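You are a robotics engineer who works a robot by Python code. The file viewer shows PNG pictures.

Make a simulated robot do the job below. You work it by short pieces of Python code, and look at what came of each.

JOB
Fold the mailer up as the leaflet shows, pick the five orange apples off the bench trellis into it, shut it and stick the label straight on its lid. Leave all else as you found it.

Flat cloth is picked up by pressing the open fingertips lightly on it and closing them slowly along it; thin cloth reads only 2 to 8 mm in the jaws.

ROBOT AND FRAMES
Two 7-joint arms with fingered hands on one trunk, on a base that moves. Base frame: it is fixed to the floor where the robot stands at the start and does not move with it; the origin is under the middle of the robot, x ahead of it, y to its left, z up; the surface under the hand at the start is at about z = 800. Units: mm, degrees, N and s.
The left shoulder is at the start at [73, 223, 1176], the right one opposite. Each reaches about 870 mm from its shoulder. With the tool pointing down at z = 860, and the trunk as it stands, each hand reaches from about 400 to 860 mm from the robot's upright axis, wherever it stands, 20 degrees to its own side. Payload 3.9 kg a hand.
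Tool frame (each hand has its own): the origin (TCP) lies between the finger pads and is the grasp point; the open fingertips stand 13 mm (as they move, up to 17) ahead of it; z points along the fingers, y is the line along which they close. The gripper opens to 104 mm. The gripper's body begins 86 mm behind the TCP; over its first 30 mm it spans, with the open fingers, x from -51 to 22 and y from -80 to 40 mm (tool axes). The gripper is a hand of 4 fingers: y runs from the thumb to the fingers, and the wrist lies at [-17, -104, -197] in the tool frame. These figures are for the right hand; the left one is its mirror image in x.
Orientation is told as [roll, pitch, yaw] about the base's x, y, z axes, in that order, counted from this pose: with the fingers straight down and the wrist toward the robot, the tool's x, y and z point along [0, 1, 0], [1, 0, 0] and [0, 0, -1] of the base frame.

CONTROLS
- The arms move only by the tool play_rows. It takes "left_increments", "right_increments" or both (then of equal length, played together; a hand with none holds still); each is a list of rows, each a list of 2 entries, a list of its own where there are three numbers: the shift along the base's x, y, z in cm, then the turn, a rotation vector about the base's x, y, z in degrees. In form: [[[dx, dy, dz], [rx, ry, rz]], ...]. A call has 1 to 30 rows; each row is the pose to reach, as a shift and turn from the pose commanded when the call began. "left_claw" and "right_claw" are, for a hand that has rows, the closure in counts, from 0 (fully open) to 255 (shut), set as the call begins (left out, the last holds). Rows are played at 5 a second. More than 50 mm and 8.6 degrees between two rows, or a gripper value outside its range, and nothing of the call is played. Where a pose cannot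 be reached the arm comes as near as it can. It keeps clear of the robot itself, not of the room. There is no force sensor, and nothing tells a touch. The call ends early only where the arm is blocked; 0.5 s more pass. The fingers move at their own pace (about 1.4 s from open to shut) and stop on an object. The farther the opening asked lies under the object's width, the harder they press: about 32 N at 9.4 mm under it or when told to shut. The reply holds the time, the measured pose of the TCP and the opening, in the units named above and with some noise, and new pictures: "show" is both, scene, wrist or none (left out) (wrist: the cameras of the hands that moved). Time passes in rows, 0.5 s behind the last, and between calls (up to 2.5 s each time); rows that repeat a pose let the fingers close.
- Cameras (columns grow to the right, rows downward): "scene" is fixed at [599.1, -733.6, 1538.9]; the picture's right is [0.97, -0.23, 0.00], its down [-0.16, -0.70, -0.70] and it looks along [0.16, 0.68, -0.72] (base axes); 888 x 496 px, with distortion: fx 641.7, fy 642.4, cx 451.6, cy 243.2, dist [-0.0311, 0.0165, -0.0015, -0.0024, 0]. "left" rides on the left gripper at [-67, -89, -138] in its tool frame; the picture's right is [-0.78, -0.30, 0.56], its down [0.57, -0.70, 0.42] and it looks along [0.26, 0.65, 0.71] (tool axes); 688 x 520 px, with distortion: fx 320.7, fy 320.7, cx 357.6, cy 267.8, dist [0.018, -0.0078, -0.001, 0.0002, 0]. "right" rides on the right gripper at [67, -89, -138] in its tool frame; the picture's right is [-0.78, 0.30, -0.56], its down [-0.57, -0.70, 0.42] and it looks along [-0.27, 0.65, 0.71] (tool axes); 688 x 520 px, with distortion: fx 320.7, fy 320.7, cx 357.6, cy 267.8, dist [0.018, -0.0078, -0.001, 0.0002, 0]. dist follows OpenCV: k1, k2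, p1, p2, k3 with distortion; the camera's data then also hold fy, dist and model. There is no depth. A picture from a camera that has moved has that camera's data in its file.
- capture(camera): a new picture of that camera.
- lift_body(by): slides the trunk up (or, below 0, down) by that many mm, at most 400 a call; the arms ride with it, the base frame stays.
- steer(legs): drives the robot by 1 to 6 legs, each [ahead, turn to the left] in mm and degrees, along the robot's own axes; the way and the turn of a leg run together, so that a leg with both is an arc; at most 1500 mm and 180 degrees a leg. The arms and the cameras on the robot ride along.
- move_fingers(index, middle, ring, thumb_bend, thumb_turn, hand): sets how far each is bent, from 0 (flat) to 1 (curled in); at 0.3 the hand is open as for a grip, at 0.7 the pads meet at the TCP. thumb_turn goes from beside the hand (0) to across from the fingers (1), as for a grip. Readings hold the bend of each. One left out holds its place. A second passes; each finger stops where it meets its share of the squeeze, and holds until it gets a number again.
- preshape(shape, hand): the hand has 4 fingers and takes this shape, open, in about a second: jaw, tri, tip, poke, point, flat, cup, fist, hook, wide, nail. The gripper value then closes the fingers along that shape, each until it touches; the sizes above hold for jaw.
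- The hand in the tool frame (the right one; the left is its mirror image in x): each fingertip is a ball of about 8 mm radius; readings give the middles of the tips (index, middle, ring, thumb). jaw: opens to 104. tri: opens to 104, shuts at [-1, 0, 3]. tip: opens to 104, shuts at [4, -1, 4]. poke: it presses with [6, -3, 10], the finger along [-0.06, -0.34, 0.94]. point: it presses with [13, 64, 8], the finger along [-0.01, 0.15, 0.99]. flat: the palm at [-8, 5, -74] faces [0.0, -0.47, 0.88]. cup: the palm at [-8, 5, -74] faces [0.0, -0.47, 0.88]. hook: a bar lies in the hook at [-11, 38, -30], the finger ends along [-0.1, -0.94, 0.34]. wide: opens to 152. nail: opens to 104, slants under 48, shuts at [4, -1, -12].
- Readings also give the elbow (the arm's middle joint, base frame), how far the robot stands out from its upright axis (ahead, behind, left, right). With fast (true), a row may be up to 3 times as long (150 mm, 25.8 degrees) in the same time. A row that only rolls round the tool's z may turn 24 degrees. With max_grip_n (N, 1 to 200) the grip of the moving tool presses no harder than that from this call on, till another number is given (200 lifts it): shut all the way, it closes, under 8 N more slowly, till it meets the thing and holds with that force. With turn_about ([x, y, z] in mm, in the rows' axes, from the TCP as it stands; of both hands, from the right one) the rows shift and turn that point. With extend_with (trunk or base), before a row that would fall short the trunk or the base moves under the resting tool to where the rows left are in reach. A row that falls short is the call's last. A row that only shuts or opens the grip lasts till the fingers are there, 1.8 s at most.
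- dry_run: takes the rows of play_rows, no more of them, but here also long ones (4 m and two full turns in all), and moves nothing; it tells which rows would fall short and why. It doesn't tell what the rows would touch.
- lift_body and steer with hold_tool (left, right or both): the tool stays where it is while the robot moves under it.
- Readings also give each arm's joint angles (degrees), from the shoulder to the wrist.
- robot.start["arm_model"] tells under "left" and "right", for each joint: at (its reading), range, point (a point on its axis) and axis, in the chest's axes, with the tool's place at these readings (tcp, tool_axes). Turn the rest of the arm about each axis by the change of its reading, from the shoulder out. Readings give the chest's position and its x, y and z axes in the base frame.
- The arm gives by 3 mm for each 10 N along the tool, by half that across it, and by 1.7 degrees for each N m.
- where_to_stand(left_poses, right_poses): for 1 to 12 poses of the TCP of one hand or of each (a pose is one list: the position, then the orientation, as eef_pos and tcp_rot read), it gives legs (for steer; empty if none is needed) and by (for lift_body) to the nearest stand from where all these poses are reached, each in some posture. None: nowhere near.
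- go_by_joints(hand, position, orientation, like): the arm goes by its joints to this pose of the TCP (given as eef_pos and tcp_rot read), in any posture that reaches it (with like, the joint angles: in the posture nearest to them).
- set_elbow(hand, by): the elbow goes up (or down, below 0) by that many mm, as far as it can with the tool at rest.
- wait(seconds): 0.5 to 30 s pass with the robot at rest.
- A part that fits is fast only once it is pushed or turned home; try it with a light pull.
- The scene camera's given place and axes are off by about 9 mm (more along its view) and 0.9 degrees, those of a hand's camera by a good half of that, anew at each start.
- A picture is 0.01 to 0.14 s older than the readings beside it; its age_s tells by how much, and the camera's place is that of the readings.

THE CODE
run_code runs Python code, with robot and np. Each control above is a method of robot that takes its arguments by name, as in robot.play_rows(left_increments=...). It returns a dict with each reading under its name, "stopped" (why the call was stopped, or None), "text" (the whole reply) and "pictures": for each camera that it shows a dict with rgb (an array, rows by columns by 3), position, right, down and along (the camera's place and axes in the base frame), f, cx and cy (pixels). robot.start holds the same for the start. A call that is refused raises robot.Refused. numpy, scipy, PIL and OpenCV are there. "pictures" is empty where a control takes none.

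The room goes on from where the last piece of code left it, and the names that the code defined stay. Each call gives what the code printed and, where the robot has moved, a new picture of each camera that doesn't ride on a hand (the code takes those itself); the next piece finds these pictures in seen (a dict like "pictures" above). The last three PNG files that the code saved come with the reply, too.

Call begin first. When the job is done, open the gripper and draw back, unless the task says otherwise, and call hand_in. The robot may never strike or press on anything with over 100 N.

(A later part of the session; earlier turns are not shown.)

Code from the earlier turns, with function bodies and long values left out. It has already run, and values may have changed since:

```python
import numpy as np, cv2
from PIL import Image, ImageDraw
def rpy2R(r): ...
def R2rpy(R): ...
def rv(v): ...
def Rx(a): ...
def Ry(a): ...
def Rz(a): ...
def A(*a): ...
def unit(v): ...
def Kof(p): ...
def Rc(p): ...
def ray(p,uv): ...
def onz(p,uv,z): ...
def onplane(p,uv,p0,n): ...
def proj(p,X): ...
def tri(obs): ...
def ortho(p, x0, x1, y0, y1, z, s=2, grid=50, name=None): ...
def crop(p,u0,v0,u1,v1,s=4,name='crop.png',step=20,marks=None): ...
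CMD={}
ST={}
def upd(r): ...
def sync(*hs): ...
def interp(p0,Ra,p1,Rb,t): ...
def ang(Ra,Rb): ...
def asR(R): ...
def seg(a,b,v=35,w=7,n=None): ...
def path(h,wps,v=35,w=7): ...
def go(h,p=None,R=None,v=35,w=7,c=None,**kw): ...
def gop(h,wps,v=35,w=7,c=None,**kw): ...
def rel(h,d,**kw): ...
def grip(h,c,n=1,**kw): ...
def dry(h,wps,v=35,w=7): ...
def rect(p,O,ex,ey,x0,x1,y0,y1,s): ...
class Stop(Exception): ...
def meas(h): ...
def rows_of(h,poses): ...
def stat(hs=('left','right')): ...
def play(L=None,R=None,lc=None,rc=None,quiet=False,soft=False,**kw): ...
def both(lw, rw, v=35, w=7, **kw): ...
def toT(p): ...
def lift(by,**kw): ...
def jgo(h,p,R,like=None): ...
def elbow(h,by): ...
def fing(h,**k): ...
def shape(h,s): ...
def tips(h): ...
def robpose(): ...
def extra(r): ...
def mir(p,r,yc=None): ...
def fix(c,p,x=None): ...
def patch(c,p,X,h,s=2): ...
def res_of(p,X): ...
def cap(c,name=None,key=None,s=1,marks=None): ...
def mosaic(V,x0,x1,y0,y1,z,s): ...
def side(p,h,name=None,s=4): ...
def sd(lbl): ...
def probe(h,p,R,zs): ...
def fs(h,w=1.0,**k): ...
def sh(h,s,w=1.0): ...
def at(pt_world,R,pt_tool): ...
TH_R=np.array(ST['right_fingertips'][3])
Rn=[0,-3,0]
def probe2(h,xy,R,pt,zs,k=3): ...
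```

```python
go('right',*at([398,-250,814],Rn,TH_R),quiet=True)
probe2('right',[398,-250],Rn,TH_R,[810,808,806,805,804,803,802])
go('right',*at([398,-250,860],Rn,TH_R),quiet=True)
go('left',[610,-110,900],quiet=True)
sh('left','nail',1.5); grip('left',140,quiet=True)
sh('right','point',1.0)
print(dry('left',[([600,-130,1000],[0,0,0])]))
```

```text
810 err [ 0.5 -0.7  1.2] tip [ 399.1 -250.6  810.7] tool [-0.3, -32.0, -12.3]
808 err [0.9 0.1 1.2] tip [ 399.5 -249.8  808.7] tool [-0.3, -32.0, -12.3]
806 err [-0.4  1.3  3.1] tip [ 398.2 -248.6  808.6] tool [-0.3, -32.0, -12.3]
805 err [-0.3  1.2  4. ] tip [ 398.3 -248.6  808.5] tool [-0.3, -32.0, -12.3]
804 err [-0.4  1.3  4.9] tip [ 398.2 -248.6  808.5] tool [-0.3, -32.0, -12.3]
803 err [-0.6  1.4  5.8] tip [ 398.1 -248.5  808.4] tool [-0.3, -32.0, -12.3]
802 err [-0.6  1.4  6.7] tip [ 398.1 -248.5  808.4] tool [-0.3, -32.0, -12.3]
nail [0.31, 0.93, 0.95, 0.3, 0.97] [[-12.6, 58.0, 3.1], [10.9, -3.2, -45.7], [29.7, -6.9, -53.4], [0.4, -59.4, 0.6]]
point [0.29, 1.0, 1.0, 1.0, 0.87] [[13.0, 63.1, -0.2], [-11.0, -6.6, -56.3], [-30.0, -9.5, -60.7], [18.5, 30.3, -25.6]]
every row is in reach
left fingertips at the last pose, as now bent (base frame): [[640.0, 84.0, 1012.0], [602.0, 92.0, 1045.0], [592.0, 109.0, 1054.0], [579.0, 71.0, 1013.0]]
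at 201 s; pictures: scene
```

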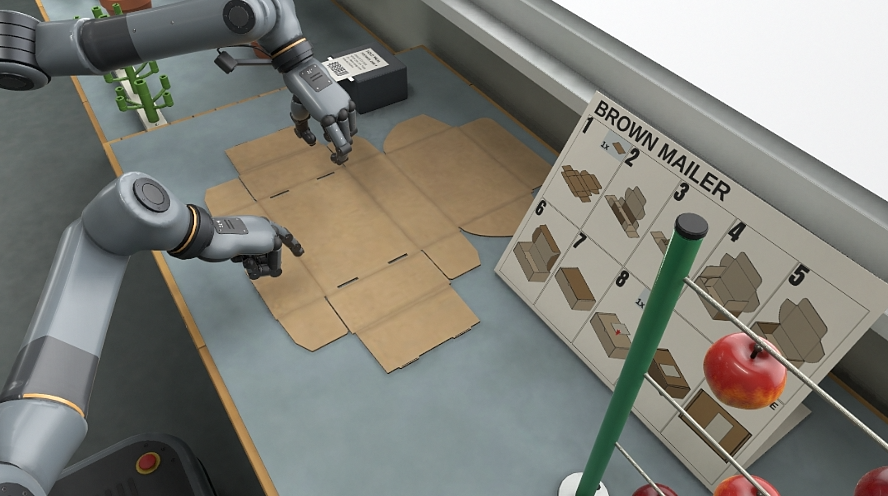

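```python
go('right',[500,-300,930],[0,0,0],quiet=True)
Pc=cap('right'); print(Pc['position'], ray(Pc,(150,250)))
tgt=Pc['position']+ray(Pc,(120,270))*130; print(tgt)
# left hand with its finger plane square to the view
d=ray(Pc,(120,270)); print(d)
w=[([tgt[0]+20,tgt[1]+120,tgt[2]],[25,0,-30]),(tgt+[0,10,-10],[25,0,-30])]
print(dry('left',w))
```

```text
[ 405.3 -228.5 1072.9] [ 0.4  0.2 -0.9]
[ 450.8 -197.   955.3]
[ 0.3  0.2 -0.9]
every row is in reach
left fingertips at the last pose, as now bent (base frame): [[515.0, -41.0, 952.0], [483.0, -30.0, 991.0], [482.0, -16.0, 1007.0], [455.0, -22.0, 957.0]]
at 203 s; pictures: scene
```

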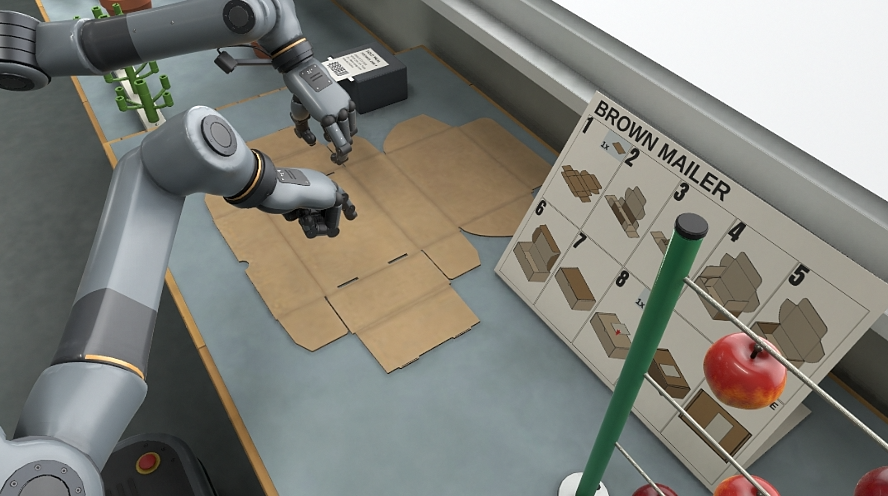

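```python
w=[([500,-60,960],[-40,0,-10]),([470,-170,965],[-65,0,-10])]
print(dry('left',w))
gop('left',w)
p=cap('right','r.png',s=2,marks=tips('left'))
P,R=meas('left'); s=12; ys=np.arange(-65,65,1/s); zs=np.arange(-45,10,1/s); Y,Z=np.meshgrid(ys,zs)
X=P+np.stack([np.where(Y.ravel()>0,-10.,0.),Y.ravel(),Z.ravel()],1)@R.T
uv=proj(p,X).reshape(Y.shape+(2,)).astype(np.float32); im=cv2.remap(p['rgb'],uv[...,0],uv[...,1],cv2.INTER_CUBIC)
im=(255*(im/255.)**0.7).astype(np.uint8)
for t in np.array(ST['left_fingertips'])[[0,3]]: cv2.circle(im,(int((t[1]+65)*s),int((t[2]+45)*s)),8*s,(255,0,255),1)
Image.fromarray(im).save('a.png')
```

```text
every row is in reach
left fingertips at the last pose, as now bent (base frame): [[529.0, 13.0, 979.0], [489.0, 45.0, 974.0], [483.0, 60.0, 961.0], [467.0, 7.0, 972.0]]
  L p=[ 469.1 -168.8  963. ] rpy=[-64.7   0.  -10. ] err=[-0.9  1.2 -2. ] aerr=0.3 gap=47.2 j=[-7, 13, -19, 120, 57, -55, 27] elb=[58, 111, 991] t=206.6
at 207 s; pictures: scene, r.png, a.png
```

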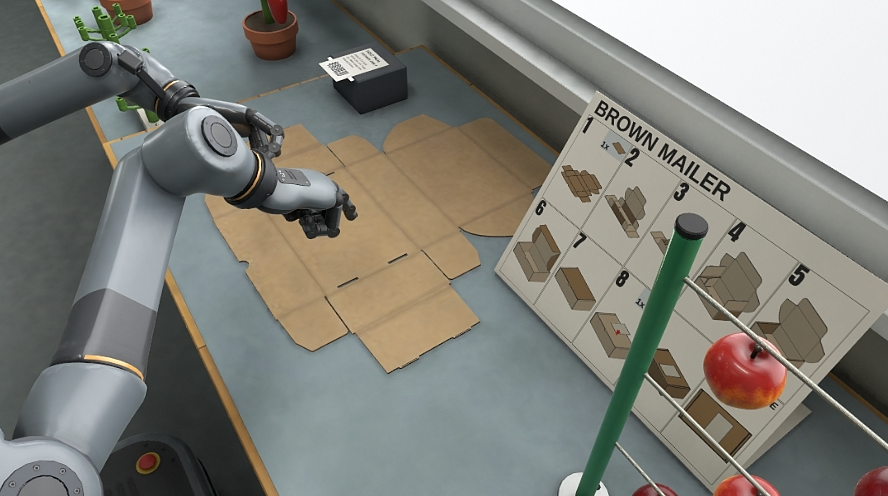

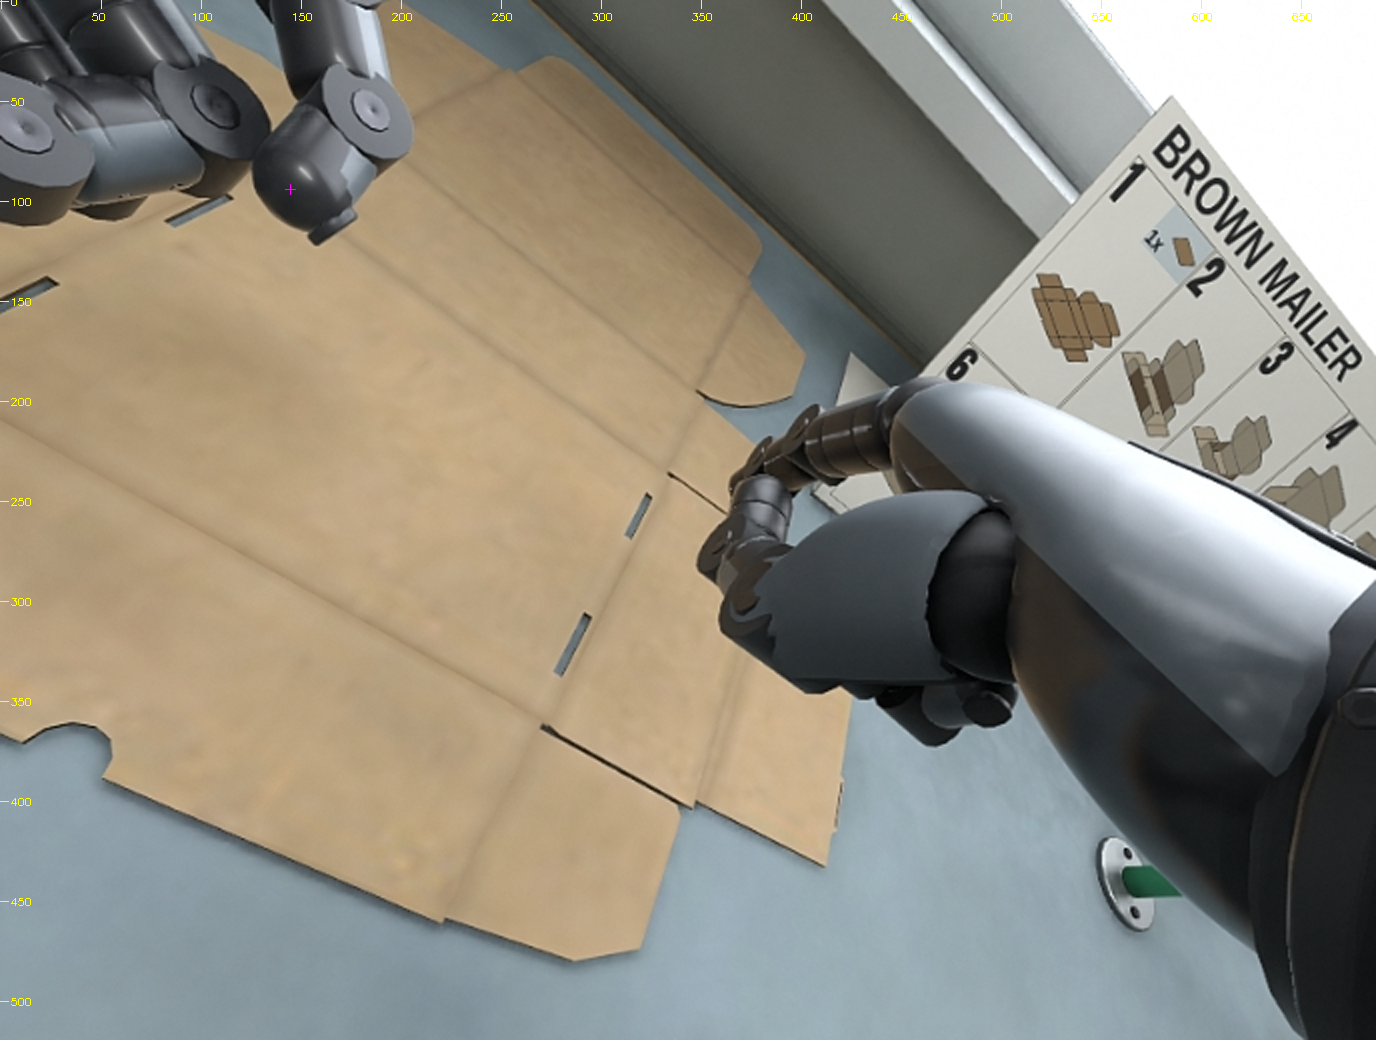

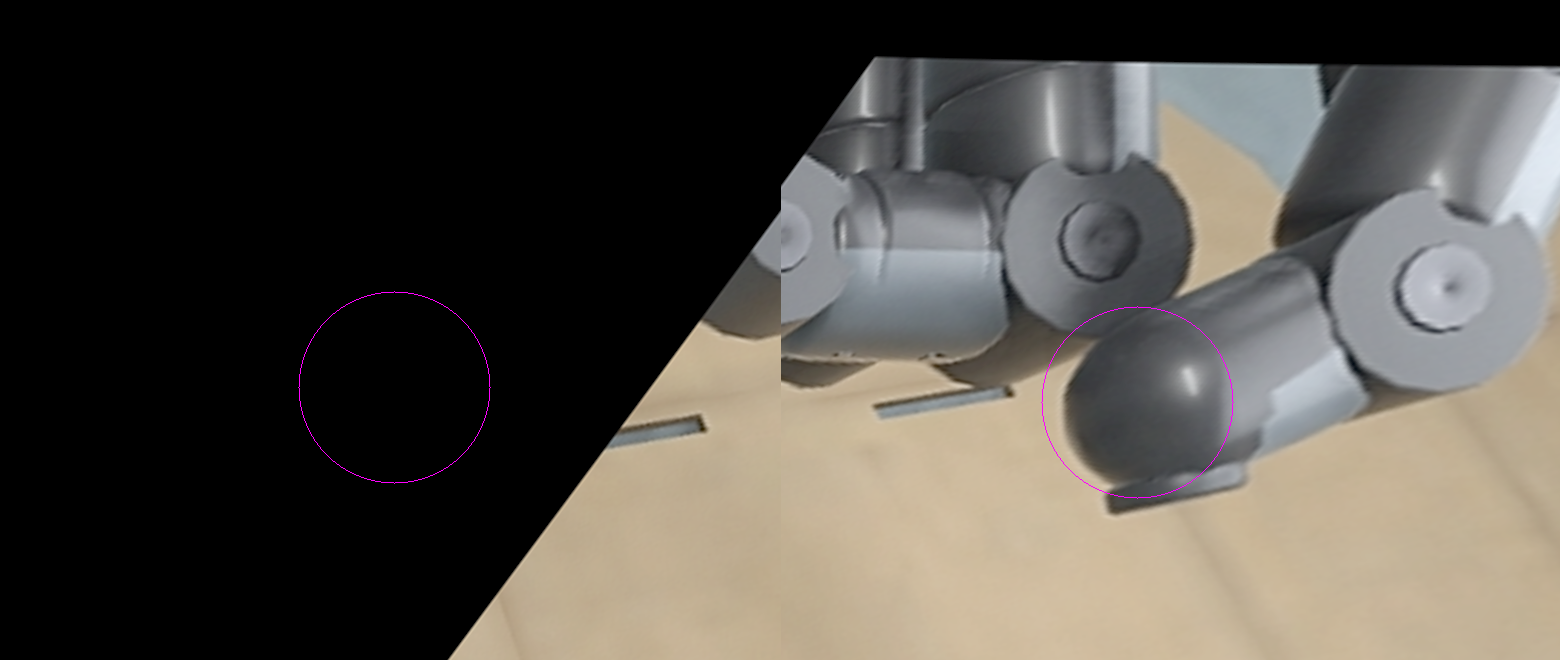

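```python
src = r'''
HB,HW=81.25,126.
def _m(P): return [(x,-y) for x,y in P]
PAN={ # name:(parent, hinge point, outward direction, polygon in flat coordinates)
 'base':(None,None,None,[(-HB,-HW),(HB,-HW),(HB,HW),(-HB,HW)]),
 'F':('base',(-HB,0),(-1,0),[(-HB,122.2),(-159.7,122.2),(-159.7,11),(-152,7),(-149,0),(-152,-7),(-159.7,-11),(-159.7,-122.2),(-HB,-122.2)]),
 'B':('base',(HB,0),(1,0),[(HB,122.2),(159.6,122.2),(159.6,-122.2),(HB,-122.2)]),
 'lid':('B',(159.6,0),(1,0),[(159.6,114.8),(318.2,114.8),(318.2,-114.8),(159.6,-114.8)]),
 'tuck':('lid',(318.2,0),(1,0),[(318.2,110),(372,110),(386,104),(392,90),(392,-90),(386,-104),(372,-110),(318.2,-110)])}
for s_,sg in (('L',1),('R',-1)):
    f=(lambda P:P) if sg>0 else _m
    PAN['eF'+s_]=('F',(0,sg*122.2),(0,sg),f([(-84.5,122.2),(-84.5,196),(-88.5,200.2),(-142,200.2),(-154,175.5),(-157.5,122.2)]))
    PAN['eB'+s_]=('B',(0,sg*122.2),(0,sg),f([(85,122.2),(85,196),(89,200.2),(142,200.2),(154,175.5),(157.5,122.2)]))
    PAN['S'+s_]=('base',(0,sg*HW),(0,sg),f([(-83,HW),(-83,204),(83,204),(83,HW)]))
    PAN['sp'+s_]=('S'+s_,(0,sg*204),(0,sg),f([(-78.5,204),(-78.5,210.5),(78.5,210.5),(78.5,204)]))
    PAN['I'+s_]=('sp'+s_,(0,sg*210.5),(0,sg),f([(-78.5,210.5),(-76,287.2),(-58,287.2),(-57,290.2),(-28,290.2),(-27,287.2),(28,287.2),(29,290.2),(58,290.2),(59,287.2),(76,287.2),(78.5,210.5)]))
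    PAN['w'+s_]=('lid',(0,sg*114.8),(0,sg),f([(161,114.8),(163,128),(170,143),(185,159),(205,172),(229,183.5),(288,183.5),(311.5,114.8)]))
SLOTS=[(43.5,119.4),(-43,119.4),(43.5,-119.4),(-43,-119.4)]
BOX=dict(x=578.8,y=-167.2,z=802.8,yaw=0.,pitch=0.,roll=0.); BOX.update({k:0. for k in PAN if k!='base'})
def Tpan(n,B=None):
    B=B or BOX
    if n=='base': return Rz(B['yaw'])@Ry(B['pitch'])@Rx(B['roll']),A(B['x'],B['y'],B['z'])
    par,h,d,_=PAN[n]; R,t=Tpan(par,B); h=A(h[0],h[1],-1.2); Q=rv(np.cross([d[0],d[1],0],[0,0,1])*B[n])
    return R@Q, t+R@(h-Q@h)
def W(n,x,y,z=0,B=None):
    R,t=Tpan(n,B); return t+R@A(x,y,z)
def poly(n,B=None):
    R,t=Tpan(n,B); return np.array([t+R@A(x,y,0) for x,y in PAN[n][3]])
def over(p,name=None,s=1.5,B=None,box=None,only=None,marks=None):
    H,Wd=p['rgb'].shape[:2]; u0,v0,u1,v1=box or (0,0,Wd,H)
    im=crop(p,u0,v0,u1,v1,s,None,50 if s<2.5 else 20,marks).copy()
    Ps=[poly(n,B) for n in (only or PAN)]+[np.array([W('base',x+a,y+b,0,B) for a,b in((-17,-2.5),(17,-2.5),(17,2.5),(-17,2.5))]) for x,y in SLOTS]
    for P in Ps:
        for a,b in zip(P,np.roll(P,-1,0)):
            n=max(2,int(np.linalg.norm(b-a)/5)+1)
            for q in proj(p,np.linspace(a,b,n)):
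                if q[0]>-1e3: cv2.circle(im,(int((q[0]-u0+.5)*s),int((q[1]-v0+.5)*s)),1,(0,255,255),-1)
    if name: Image.fromarray(im).save(name)
    return im
from scipy.optimize import least_squares
def fitpts(obs,keys,apply=True,prior=None):
    # obs: (picture, panel, (x,y), (u,v))
    def mk(x): B=dict(BOX); B.update(zip(keys,x)); return B
    x0=np.array([BOX[k] for k in keys])
    def f(x):
        B=mk(x); return np.concatenate([proj(p,W(n,*xy,B=B))[0]-uv for p,n,xy,uv in obs]+[(x-x0)*0.002])
    s=least_squares(f,x0); print('fit',{k:round(float(v),1) for k,v in zip(keys,s.x)},'res',np.round(s.fun[:2*len(obs)],1))
    if apply: BOX.update(mk(s.x))
def slotpx(p,rad=25):
    # centres of the floor slots near their predicted places
    im=p['rgb'].astype(float); f=(im[...,0]-im[...,2]); out=[]
    for xy in SLOTS:
        X=W('base',*xy); g=np.arange(-rad-20,rad+20,.5); h=np.arange(-rad,rad,.5); a,b=np.meshgrid(g,h,indexing='ij')
        R,t=Tpan('base'); P=X+np.stack([a.ravel(),b.ravel(),0*a.ravel()],1)@R.T
        uv=proj(p,P).reshape(a.shape+(2,)).astype(np.float32); I=cv2.remap(f.astype(np.float32),uv[...,0],uv[...,1],cv2.INTER_LINEAR,borderValue=0)
        T=np.ones((84,22),np.float32); T[8:76,6:16]=0; T=cv2.GaussianBlur(T,(0,0),1.5)
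        M=cv2.matchTemplate(I,T,cv2.TM_CCOEFF_NORMED); _,mx,_,(c,r)=cv2.minMaxLoc(M)
        if mx>0.72: out.append((p,'base',xy,proj(p,X+R@A(g[r]+20.75,h[c]+5.25,0))[0]))
    return out
def locate(ps,rad=25):
    for r in (rad,8):
        o=sum([slotpx(p,r) for p in ps],[])
        if len(o)>=2: fitpts(o,['x','y','yaw'])
        else: print('few slots',len(o))
'''
open('h5.py','w').write(src); exec(src)
gop('left',[([520,-40,960],[-30,0,-20]),([560,-20,950],[0,0,-45])],quiet=True)
sh('left','jaw',1.5)
ps=[cap('left'),cap('right'),cap('scene')]
locate(ps)
over(ps[1],'r.png'); over(ps[2],'s.png');
```

```text
jaw [0.32, 0.3, 0.3, 0.34, 0.98] [[-12.2, 55.9, 4.2], [11.5, 59.5, 4.5], [35.5, 59.7, 0.2], [-0.1, -59.6, 0.9]]
fit {'x': 586.1, 'y': -167.4, 'yaw': 1.4} res [-0.   0.1 -0.1  0.5  0.3  0.1  0.4  0.3 -0.1 -0.1  0.4 -0.2  0.7 -0.2  0.1  0.1 -0.1  0.3]
fit {'x': 586.2, 'y': -167.3, 'yaw': 1.5} res [ 0.1  0.4  0.2  0.4  0.   0.2  0.6  0.1  0.4  0.   0.4 -0.5  0.3 -0.2 -0.   0.1 -0.   0.1]
at 212 s; pictures: scene, r.png, s.png
```

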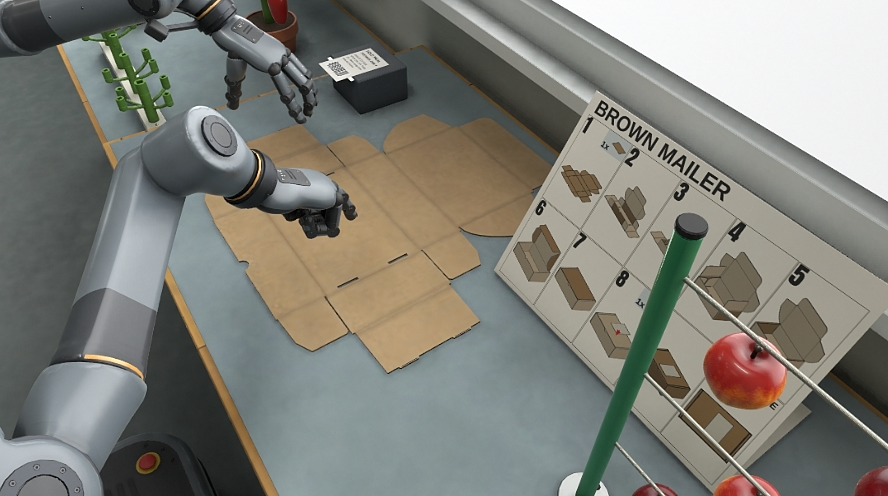

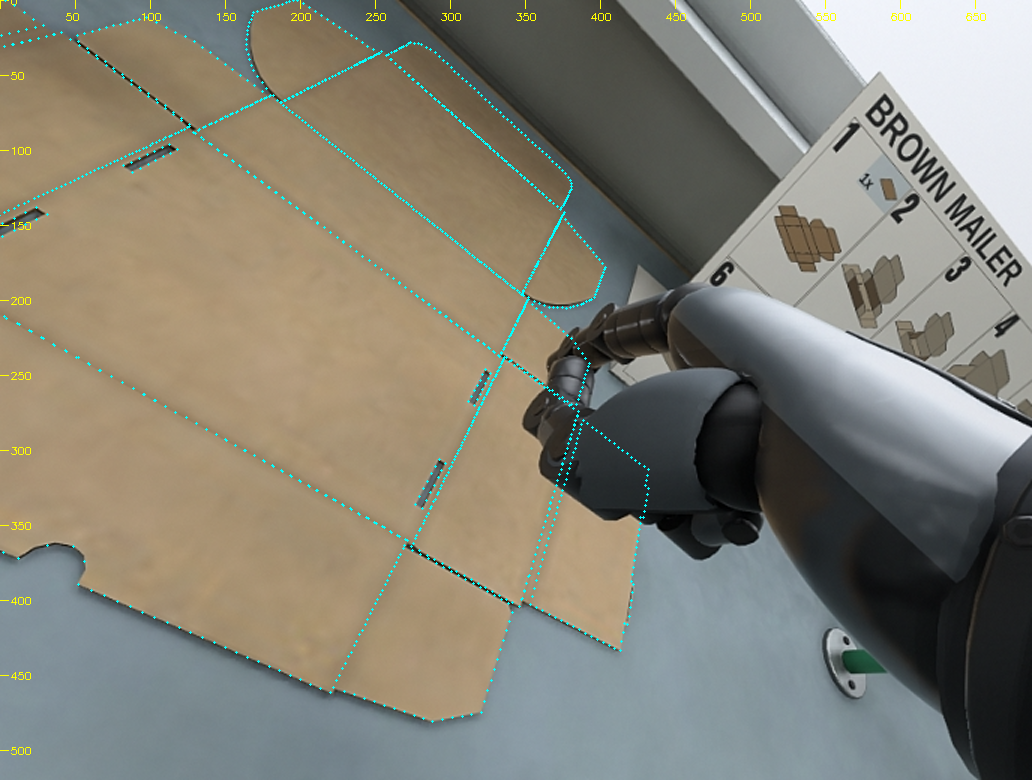

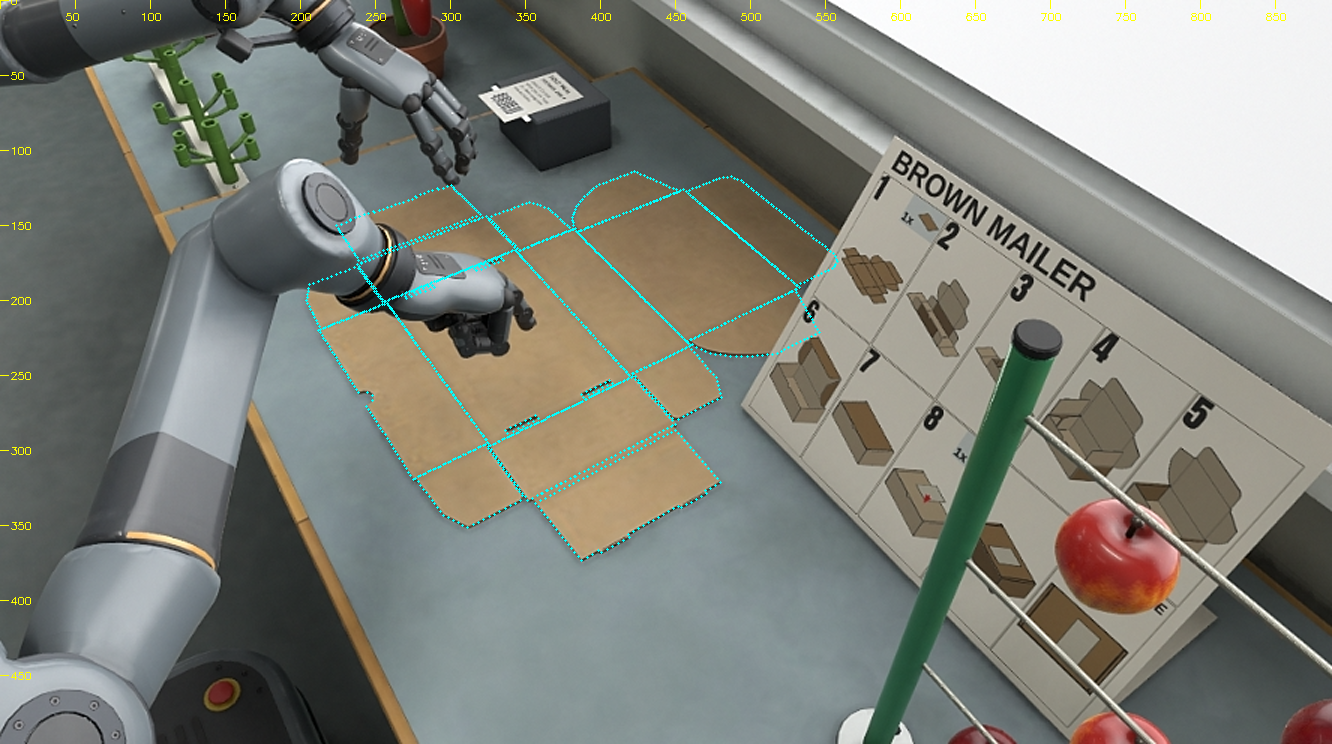

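```python
gop('left',[([620,-150,880],[0,-1.7,-80]),([620,-150,820],[0,-1.7,-80])],quiet=True)
go('left',[620,-150,807.5],v=4)
sh('right','flat',1.0); sh('right','nail',1.5); grip('right',140,quiet=True); upd(robot.wait(seconds=1)); fs('right',index=0.0)
TH_R=np.array(ST['right_fingertips'][3]); Rn=[0,-8,0]
xe=W('F',-159.7,-30)[0]; print(xe)
gop('right',[at([xe-20,-197,860],Rn,TH_R),at([xe-20,-197,815],Rn,TH_R)],quiet=True)
def tstep(h,X,R,pt,k=3,v=4):
    go(h,*at(X,R,pt),v=v,quiet=True); print(np.array(X),'err',meas(h)[0]-CMD[h][0],'tip',tips(h)[k],'other',meas('left' if h=='right' else 'right')[0])
for X in [(xe-20,-197,807),(xe-8,-197,807),(xe-5,-197,807),(xe-3,-197,807),(xe-1,-197,807.5),(xe,-197,809),(xe+.5,-197,812),(xe+1,-197,816)]:
    tstep('right',X,Rn,TH_R)
p=cap('right'); over(p,'r.png');
```

```text
L p=[ 620.4 -152.   812.4] rpy=[  0.3  -2.  -79.9] err=[ 0.4 -2.   4.9] aerr=0.4 gap=102.8 j=[44, 15, -40, 58, 71, -60, -56] elb=[297, 85, 1093] t=215.0
flat [0.01, 0.0, 0.0, 0.7, 0.0] [[16.2, 94.3, -24.4], [-11.3, 105.4, -19.2], [-39.0, 97.6, -23.2], [41.0, 56.7, -47.2]]
nail [0.31, 0.93, 0.95, 0.35, 0.98] [[11.5, 58.1, 3.0], [-11.3, -2.9, -45.2], [-30.2, -7.0, -54.6], [0.0, -60.0, 0.9]]
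{'index': 0.0} [0.1, 0.93, 0.95, 0.4, 1.0] [[14.6, 86.3, -16.6], [-11.3, -2.9, -45.2], [-30.2, -7.0, -54.6], [0.3, -31.7, -13.2]]
427.2810148328874
[ 407.3 -197.   807. ] err [1.1 1.6 2.2] tip [ 408.3 -195.3  809.1] other [ 620.7 -150.3  813.5]
[ 419.3 -197.   807. ] err [0.6 1.3 1.8] tip [ 419.9 -195.7  808.8] other [ 620.2 -151.5  813.1]
[ 422.3 -197.   807. ] err [-1.1  2.5  3. ] tip [ 420.4 -195.3  809.7] other [ 620.  -150.9  813.3]
[ 424.3 -197.   807. ] err [-1.9  1.4  2.7] tip [ 420.2 -196.   808.2] other [ 619.9 -150.8  813.3]
[ 426.3 -197.   807.5] err [-2.3  0.9  1.5] tip [ 421.8 -196.4  807.5] other [ 620.1 -150.3  812.2]
[ 427.3 -197.   809. ] err [-0.3  0.2  1.1] tip [ 424.9 -197.1  808.6] other [ 620.5 -150.6  812.3]
[ 427.8 -197.   812. ] err [-1.7  0.4 -0.5] tip [ 423.9 -196.8  810. ] other [ 622.1 -151.   812.9]
[ 428.3 -197.   816. ] err [-0.5 -1.5 -0.9] tip [ 425.6 -198.7  813.5] other [ 622.2 -151.   812.9]
at 234 s; pictures: scene, r.png
```

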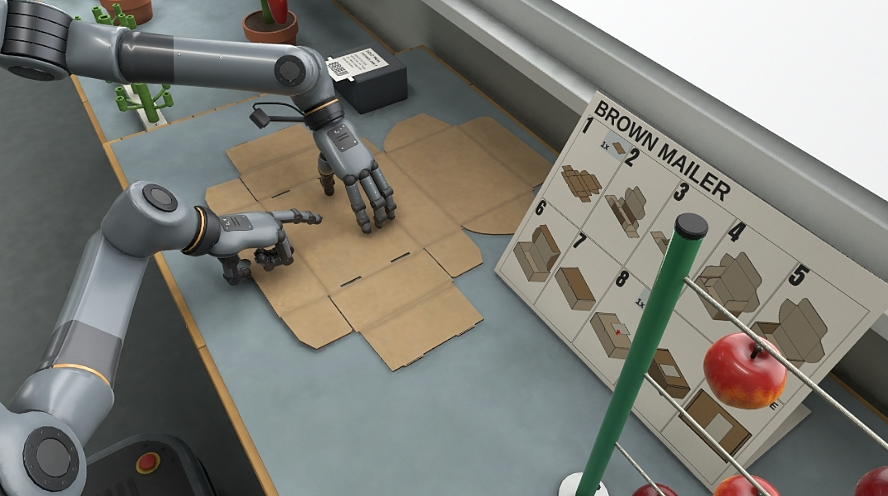

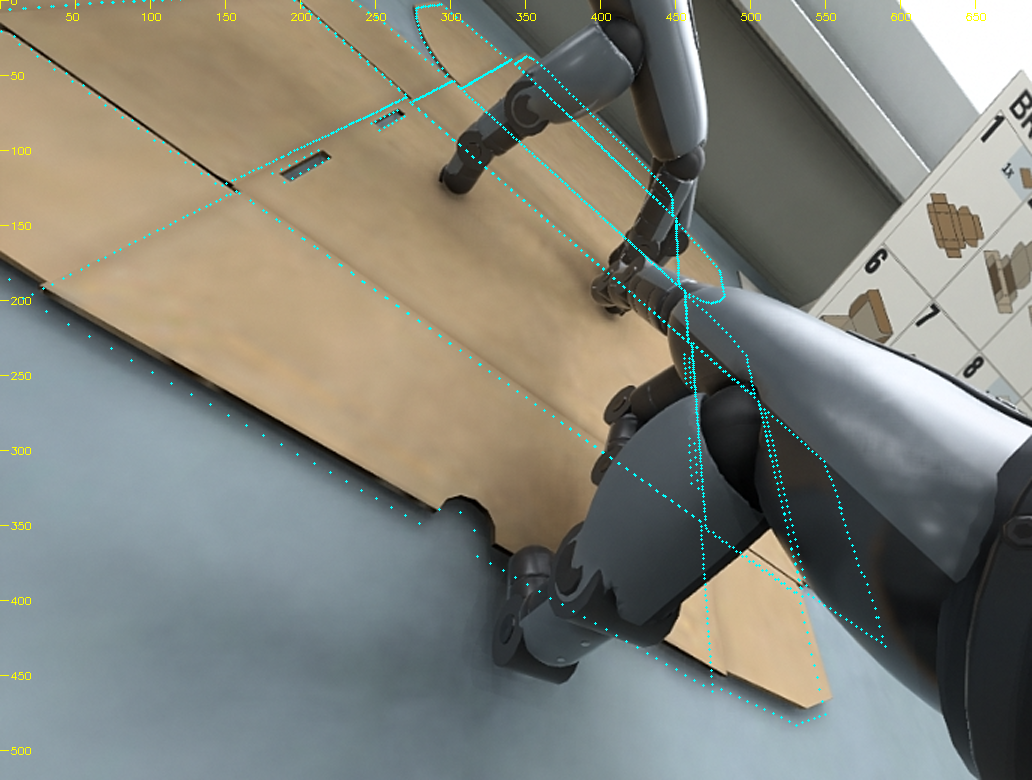

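```python
locate([p],10)
hx=W('base',-HB,-30)[0]; print(hx)
def edge(th): return A(hx-78.5*np.cos(np.radians(th)),-197,801.5+78.5*np.sin(np.radians(th)))
off=A(428.3,-197,816)-edge(4); print(off)
for th in (8,14,22,30,40):
    tstep('right',edge(th)+off,Rn,TH_R)
BOX['F']=40
p=cap('right'); over(p,'r.png');
```

```text
fit {'x': 590.5, 'y': -167.7, 'yaw': 2.5} res [ 0.1 -0.1 -0.1  0.1]
fit {'x': 589.5, 'y': -167.7, 'yaw': 2.2} res [-0.  0.  0. -0.]
509.4862180758234
[-2.9  0.   9. ]
[ 428.9 -197.   821.4] err [ 0.7  0.4 -2.1] tip [ 427.4 -196.8  817.8] other [ 622.4 -151.   812.8]
[ 430.4 -197.   829.5] err [ 1.8 -0.7  0.9] tip [ 431.9 -198.4  829.9] other [ 621.  -152.8  813.7]
[ 433.8 -197.   839.9] err [ 1.8 -1.4  1.2] tip [ 435.2 -199.1  840.6] other [ 620.9 -152.8  813.6]
[ 438.6 -197.   849.8] err [1.3 0.8 1.8] tip [ 439.6 -196.8  851. ] other [ 620.8 -151.3  813.6]
[ 446.5 -197.   861. ] err [0.  0.9 1.9] tip [ 446.2 -196.8  862.3] other [ 620.8 -151.3  813.5]
at 241 s; pictures: scene, r.png
```

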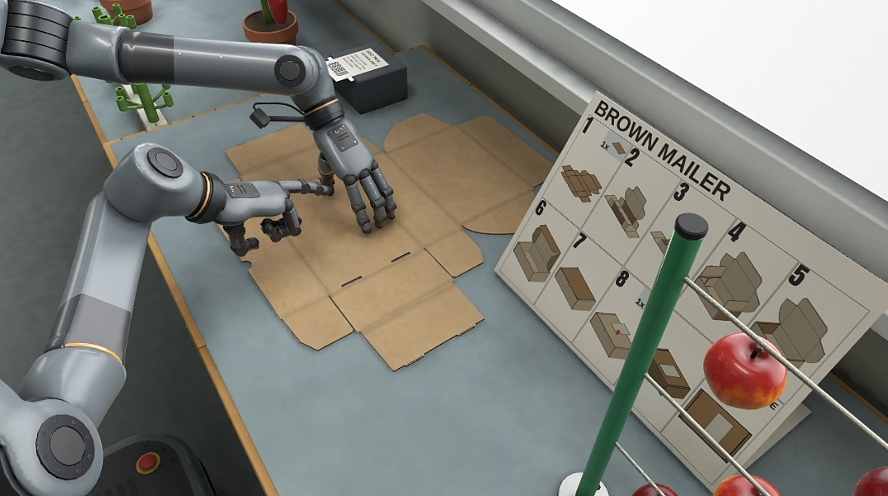

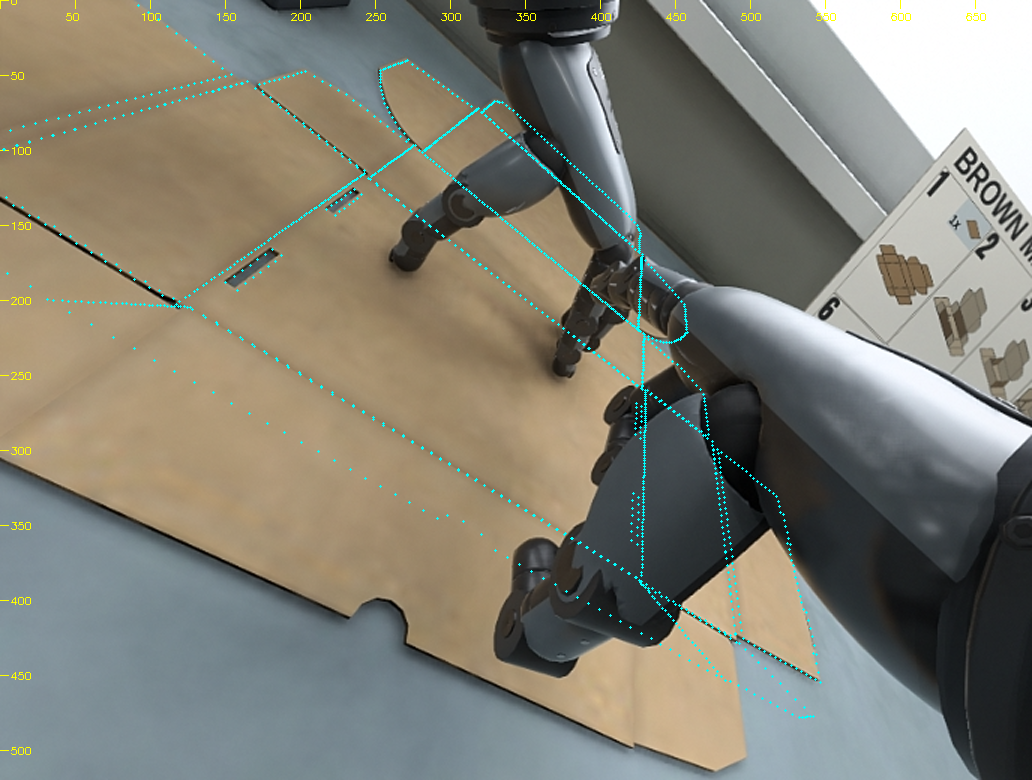

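```python
BOX['F']=0
both([([620,-150,900],None),([540,-20,930],[0,0,-45])],[([440,-260,900],[0,0,0]),([480,-330,930],[0,0,20])],quiet=True)
sh('right','jaw',1.0)
def drive(legs,**kw):
    r=upd(robot.steer(legs=legs,**kw))
    if extra(r) or r['stopped']: print(r['stopped'],extra(r))
    for h in CMD:
        if kw.get('hold_tool') not in (h,'both'): sync(h)
    print('robot',robpose())
drive([[-130,0]])
ps=[cap('left'),cap('right'),cap('scene')]; locate(ps,15)
ortho(ps[1],280,700,-450,100,800,s=2.5,name='a.png',grid=20);
```

```text
jaw [0.3, 0.3, 0.3, 0.09, 0.98] [[12.5, 59.3, 2.7], [-10.6, 59.9, 4.0], [-35.2, 60.4, 0.1], [-0.3, -60.7, 1.5]]
robot (array([-124.8, -170. , 1275. ]), np.float64(0.8363556721640748))
fit {'x': 588.7, 'y': -167.7, 'yaw': 2.3} res [-1.9  0.2 -1.2  0.5 -1.5  0.4 -0.6  1.7 -0.2  1.7 -0.7  1.1 -0.6  0.5 -0.4  0.3 -0.7  0.4 -0.8  0.3]
fit {'x': 588.7, 'y': -167.8, 'yaw': 2.3} res [-1.7  0.3 -1.4  0.4 -1.2  0.4 -0.6  1.6 -0.1  1.7 -0.8  1.  -0.5  0.3 -0.3  0.2 -0.6  0.5 -0.7  0.5]
at 250 s; pictures: scene, a.png
```

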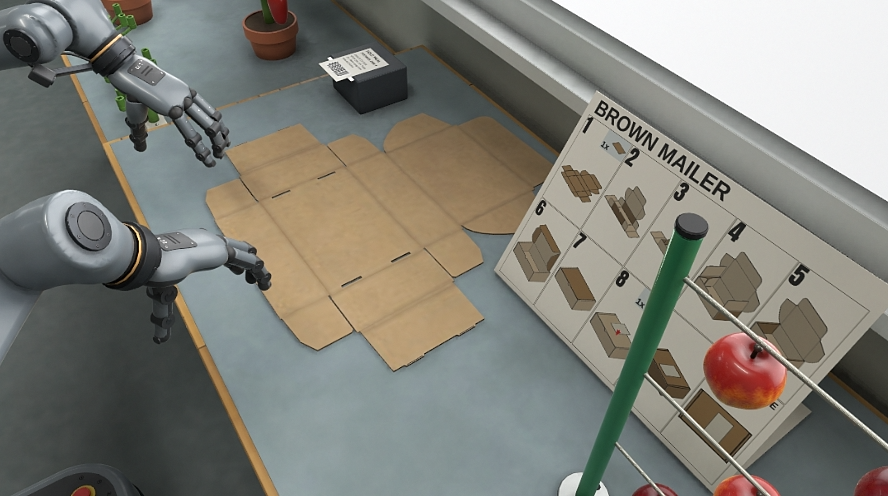

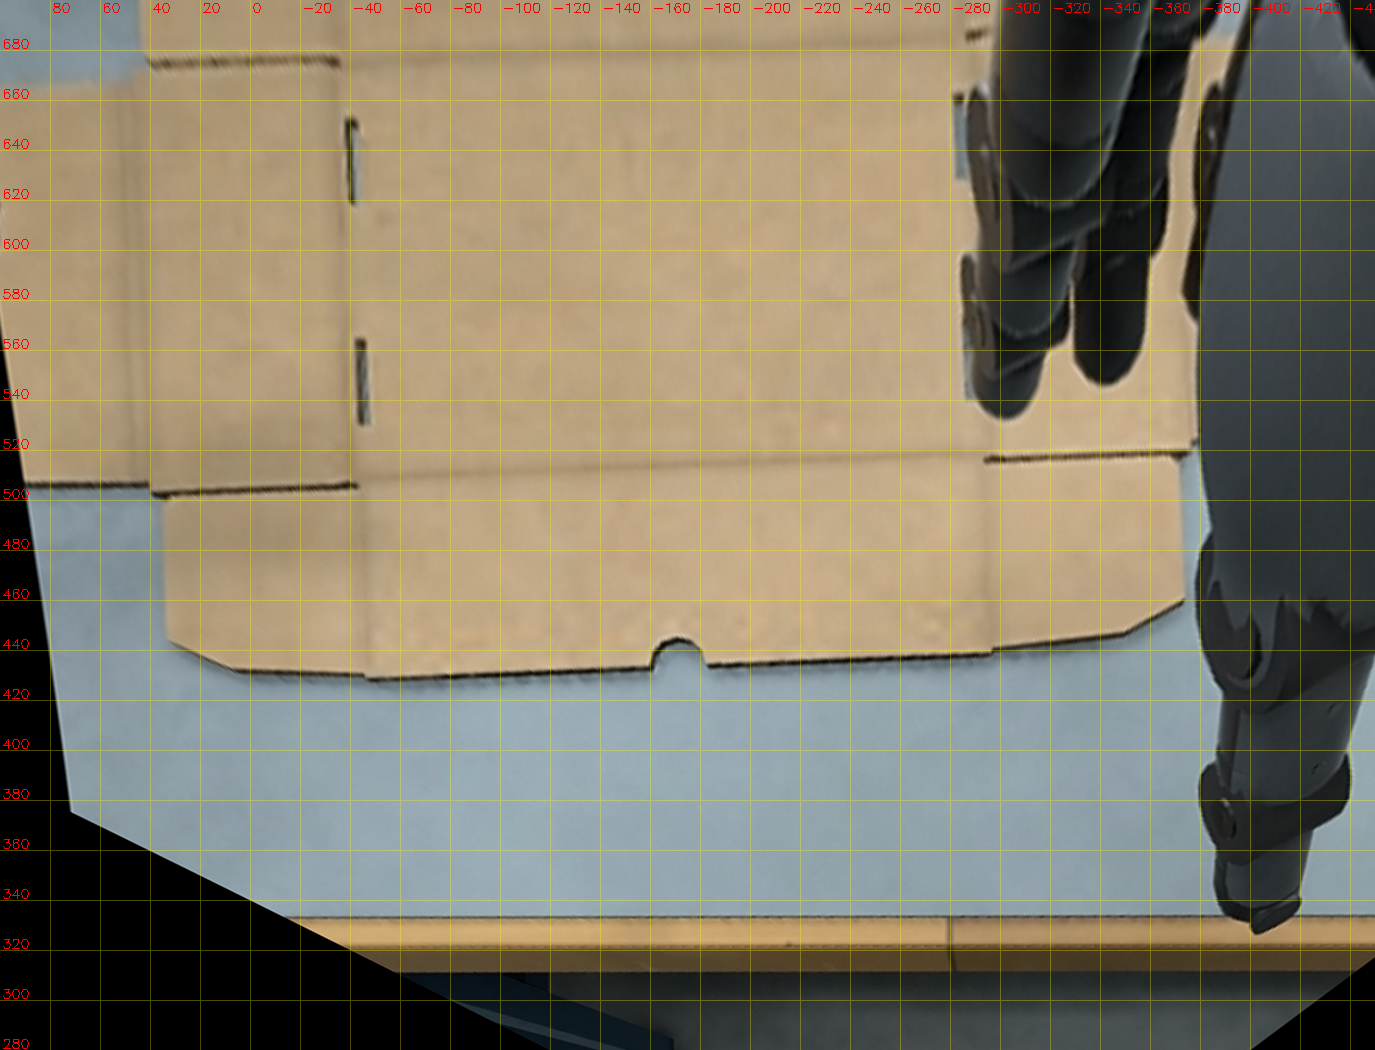

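```python
SOFF=dict(d=A(0,0,0),yaw=0.)
_cap=cap
def cap(c,name=None,key=None,s=1,marks=None):
    p=_cap(c,None if c=='scene' else name,key,s,marks)
    if c=='scene':
        Q=Rz(SOFF['yaw']); p['position']=Q@p['position']+SOFF['d']
        for k in('right','down','along'): p[k]=Q@p[k]
        if name: crop(p,0,0,888,496,s,name,50,marks)
    return p
def register():
    ph=[cap('left'),cap('right')]; locate(ph,15); a=dict(BOX)
    SOFF.update(d=A(0,0,0),yaw=0.); locate([cap('scene')],15); b=dict(BOX)
    BOX.update(a); SOFF['yaw']=0.; SOFF['d']=A(a['x']-b['x'],a['y']-b['y'],0); print(SOFF,a['yaw']-b['yaw'])
register()
def bx(x,y,z): return Rz(BOX['yaw'])@A(x,y,0)+A(BOX['x'],BOX['y'],z)
hp=bx(35,10,0)
gop('left',[([hp[0],hp[1],880],[0,-1.7,-68]),([hp[0],hp[1],820],[0,-1.7,-68])],quiet=True)
go('left',[hp[0],hp[1],811],v=4)
go('right',[330,-380,930],[0,0,20],quiet=True)
y0=BOX['yaw']
go('left',[hp[0]-160,-168+10,811],[0,-1.7,-68-y0],v=8)
BOX['x']-=160; BOX['yaw']=0
ps=[cap('left'),cap('right'),cap('scene')]; locate(ps,25); over(ps[2],'s.png');
```

```text
fit {'x': 589.5, 'y': -167.2, 'yaw': 2.4} res [-1.3 -0.1 -0.4  0.  -0.1 -0.1 -0.7  0.8 -0.6  1.  -0.7  0.3]
fit {'x': 589.4, 'y': -167.2, 'yaw': 2.4} res [-1.2  0.1 -0.3 -0.  -0.3 -0.3 -0.7  0.9 -0.5  0.9 -0.7  0.3]
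fit {'x': 589.7, 'y': -167.6, 'yaw': 2.4} res [ 0.   0.   0.   0.  -0.1 -0.1  0.   0.1]
fit {'x': 589.7, 'y': -167.6, 'yaw': 2.4} res [-0.1  0.2  0.2  0.1 -0.2 -0.   0.1 -0.1]
{'d': array([-0.2,  0.5,  0. ]), 'yaw': 0.0} -0.011927681482993169
!! STOP: None | ['left hand out of reach, approached as far as the arm can: row 8 (row 8: the arm is stretched; short by 33.0 mm and 3.0 degrees)']
  L p=[ 593.1 -140.1  887.8] rpy=[  0.1  -1.5 -65.2] err=[0. 0. 0.] aerr=0.0 gap=95.8 j=[70, 8, -47, 21, 89, -54, -58] elb=[230, 12, 1193] t=254.4
Traceback (most recent call last):
  File "code33", line 18, in <module>
    gop('left',[([hp[0],hp[1],880],[0,-1.7,-68]),([hp[0],hp[1],820],[0,-1.7,-68])],quiet=True)
    ~~~^^^^^^^^^^^^^^^^^^^^^^^^^^^^^^^^^^^^^^^^^^^^^^^^^^^^^^^^^^^^^^^^^^^^^^^^^^^^^^^^^^^^^^^
Stop
at 254 s; pictures: scene
```

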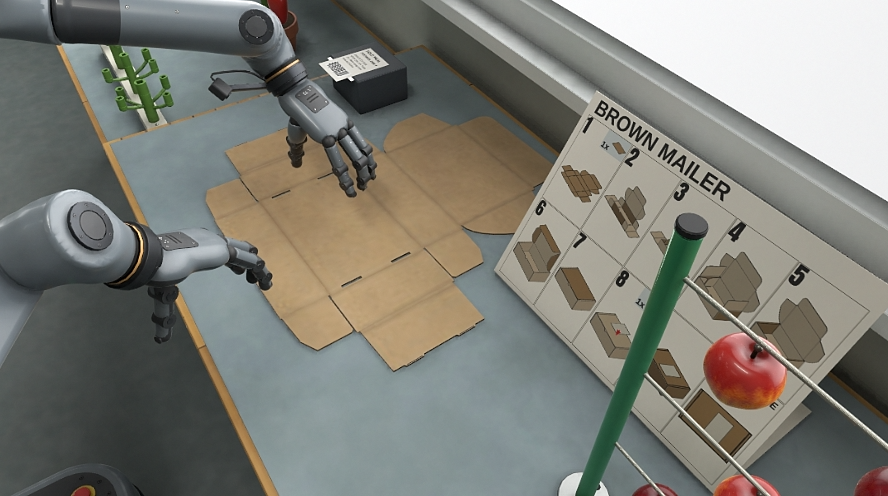

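```python
sh('left','jaw',0.5)
hp=bx(-50,15,0)
print(dry('left',[([hp[0],hp[1],880],[0,-1.7,-62]),([hp[0],hp[1],811],[0,-1.7,-62]),([hp[0]-160,-168+15,811],[0,-1.7,-64])]))
go('right',[330,-400,930],[0,0,10],quiet=True)
gop('left',[([hp[0],hp[1],880],[0,-1.7,-62]),([hp[0],hp[1],820],[0,-1.7,-62])],quiet=True)
go('left',[hp[0],hp[1],811],v=4)
y0=BOX['yaw']
go('left',[hp[0]-160,-168+15,811],[0,-1.7,-62-y0],v=8)
BOX['x']-=160; BOX['yaw']=0
ps=[cap('left'),cap('right'),cap('scene')]; locate(ps,25); over(ps[2],'s.png');
```

```text
jaw [0.31, 0.3, 0.3, 0.36, 0.97] [[-12.2, 57.6, 3.1], [10.9, 59.6, 4.3], [35.5, 59.7, 0.2], [0.7, -60.2, 1.3]]
every row is in reach
left fingertips at the last pose, as now bent (base frame): [[440.0, -62.0, 809.0], [459.0, -48.0, 808.0], [475.0, -31.0, 812.0], [365.0, 28.0, 807.0]]
  L p=[ 539.4 -153.6  814.1] rpy=[  0.1  -2.1 -61.9] err=[0.5 0.6 3.1] aerr=0.4 gap=95.8 j=[49, 13, -43, 49, 67, -48, -40] elb=[184, 67, 1107] t=262.4
  L p=[ 379.8 -151.3  812. ] rpy=[  0.3  -2.5 -64. ] err=[1.  1.7 1. ] aerr=0.9 gap=98.5 j=[21, 29, -48, 98, 46, -52, -17] elb=[66, 165, 1040] t=267.1
few slots 0
few slots 0
at 267 s; pictures: scene, s.png
```

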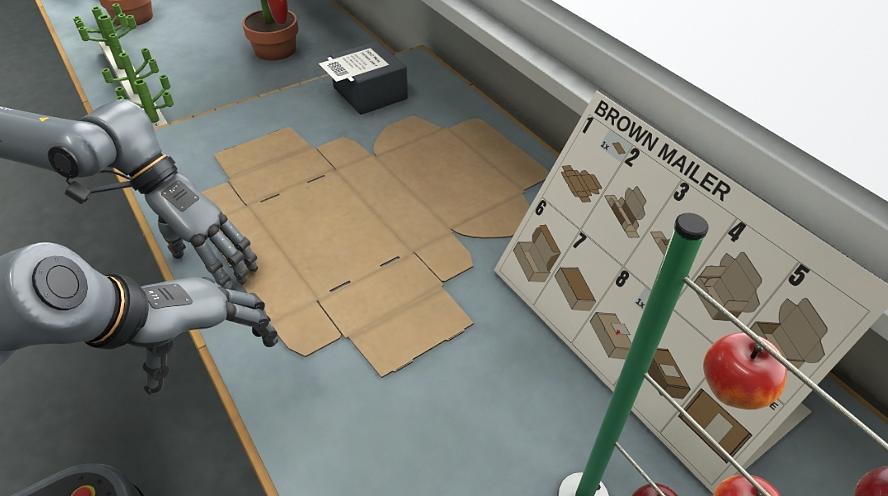

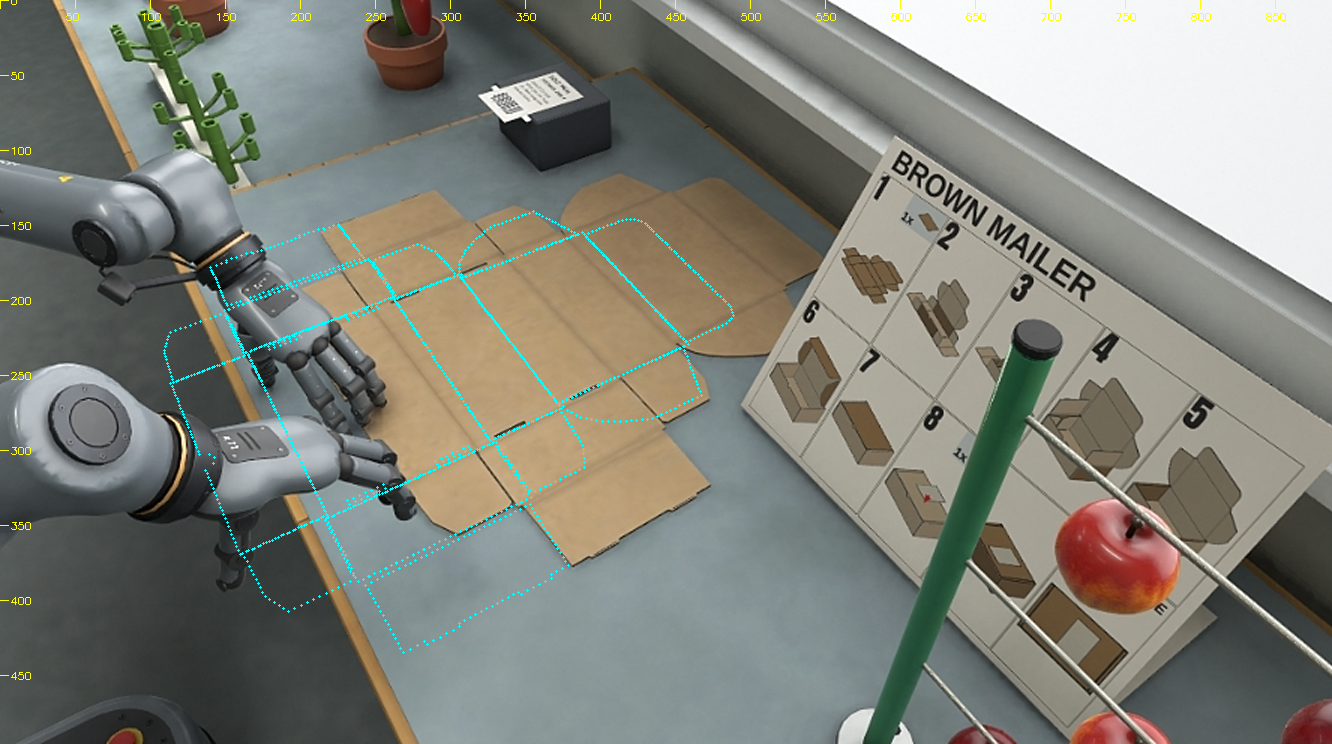

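```python
go('left',CMD['left'][0]+[0,0,80],quiet=True)
BOX['x']=572; BOX['yaw']=-1
both([([420,80,930],[0,-10,0])],[([420,-420,930],[0,-10,0])],quiet=True)
for h in ('left','right'):
    sh(h,'flat',1.0); fs(h,index=.3,middle=.3,ring=.3)
ps=[cap('left'),cap('right'),cap('scene')]; locate(ps,25); over(ps[2],'s.png')
MID={h:np.array(ST[h+'_fingertips'][1]) for h in ('left','right')}
Rp=[0,-10,0]
for h,sg in (('left',1),('right',-1)):
    print(bx(77+18,sg*250,808.5), dry(h,[at(bx(95,sg*250,850),Rp,MID[h]),at(bx(95,sg*250,808),Rp,MID[h])]))
```

```text
flat [0.0, 0.0, 0.0, 0.7, 0.0] [[-15.6, 94.8, -22.8], [11.8, 106.3, -18.9], [39.1, 96.4, -24.7], [-41.1, 55.4, -46.1]]
{'index': 0.3, 'middle': 0.3, 'ring': 0.3} [0.3, 0.3, 0.3, 0.35, 0.0] [[-11.7, 59.0, 3.1], [11.8, 60.1, 4.8], [36.0, 59.7, 1.3], [-41.1, 55.4, -46.1]]
flat [0.0, 0.0, 0.0, 0.33, 0.0] [[17.2, 94.9, -24.5], [-10.8, 104.9, -18.9], [-38.7, 97.1, -24.3], [41.4, 55.6, -46.8]]
{'index': 0.3, 'middle': 0.3, 'ring': 0.3} [0.31, 0.3, 0.3, 0.36, 0.0] [[12.0, 58.4, 2.9], [-10.7, 59.1, 3.2], [-34.6, 59.8, 0.2], [42.6, 55.5, -47.3]]
fit {'x': 570.9, 'y': -165.7, 'yaw': 2.7} res [ 0.1 -0.2  0.1 -0.5 -0.3 -0.1 -0.2 -0.  -0.2 -0.  -0.1 -0.  -0.1 -0.4]
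fit {'x': 571.0, 'y': -165.8, 'yaw': 2.7} res [ 0.1 -0.3  0.1 -0.5 -0.2 -0.  -0.2 -0.  -0.4  0.1 -0.1 -0.  -0.  -0.4]
[654.   88.4 808.5] every row is in reach
left fingertips at the last pose, as now bent (base frame): [[591.0, 284.0, 809.0], [584.0, 306.0, 808.0], [575.0, 328.0, 811.0], [589.0, 253.0, 857.0]]
[ 677.8 -411.   808.5] every row is in reach
right fingertips at the last pose, as now bent (base frame): [[768.0, -134.0, 811.0], [776.0, -156.0, 811.0], [783.0, -178.0, 813.0], [747.0, -110.0, 859.0]]
at 281 s; pictures: scene, s.png
```

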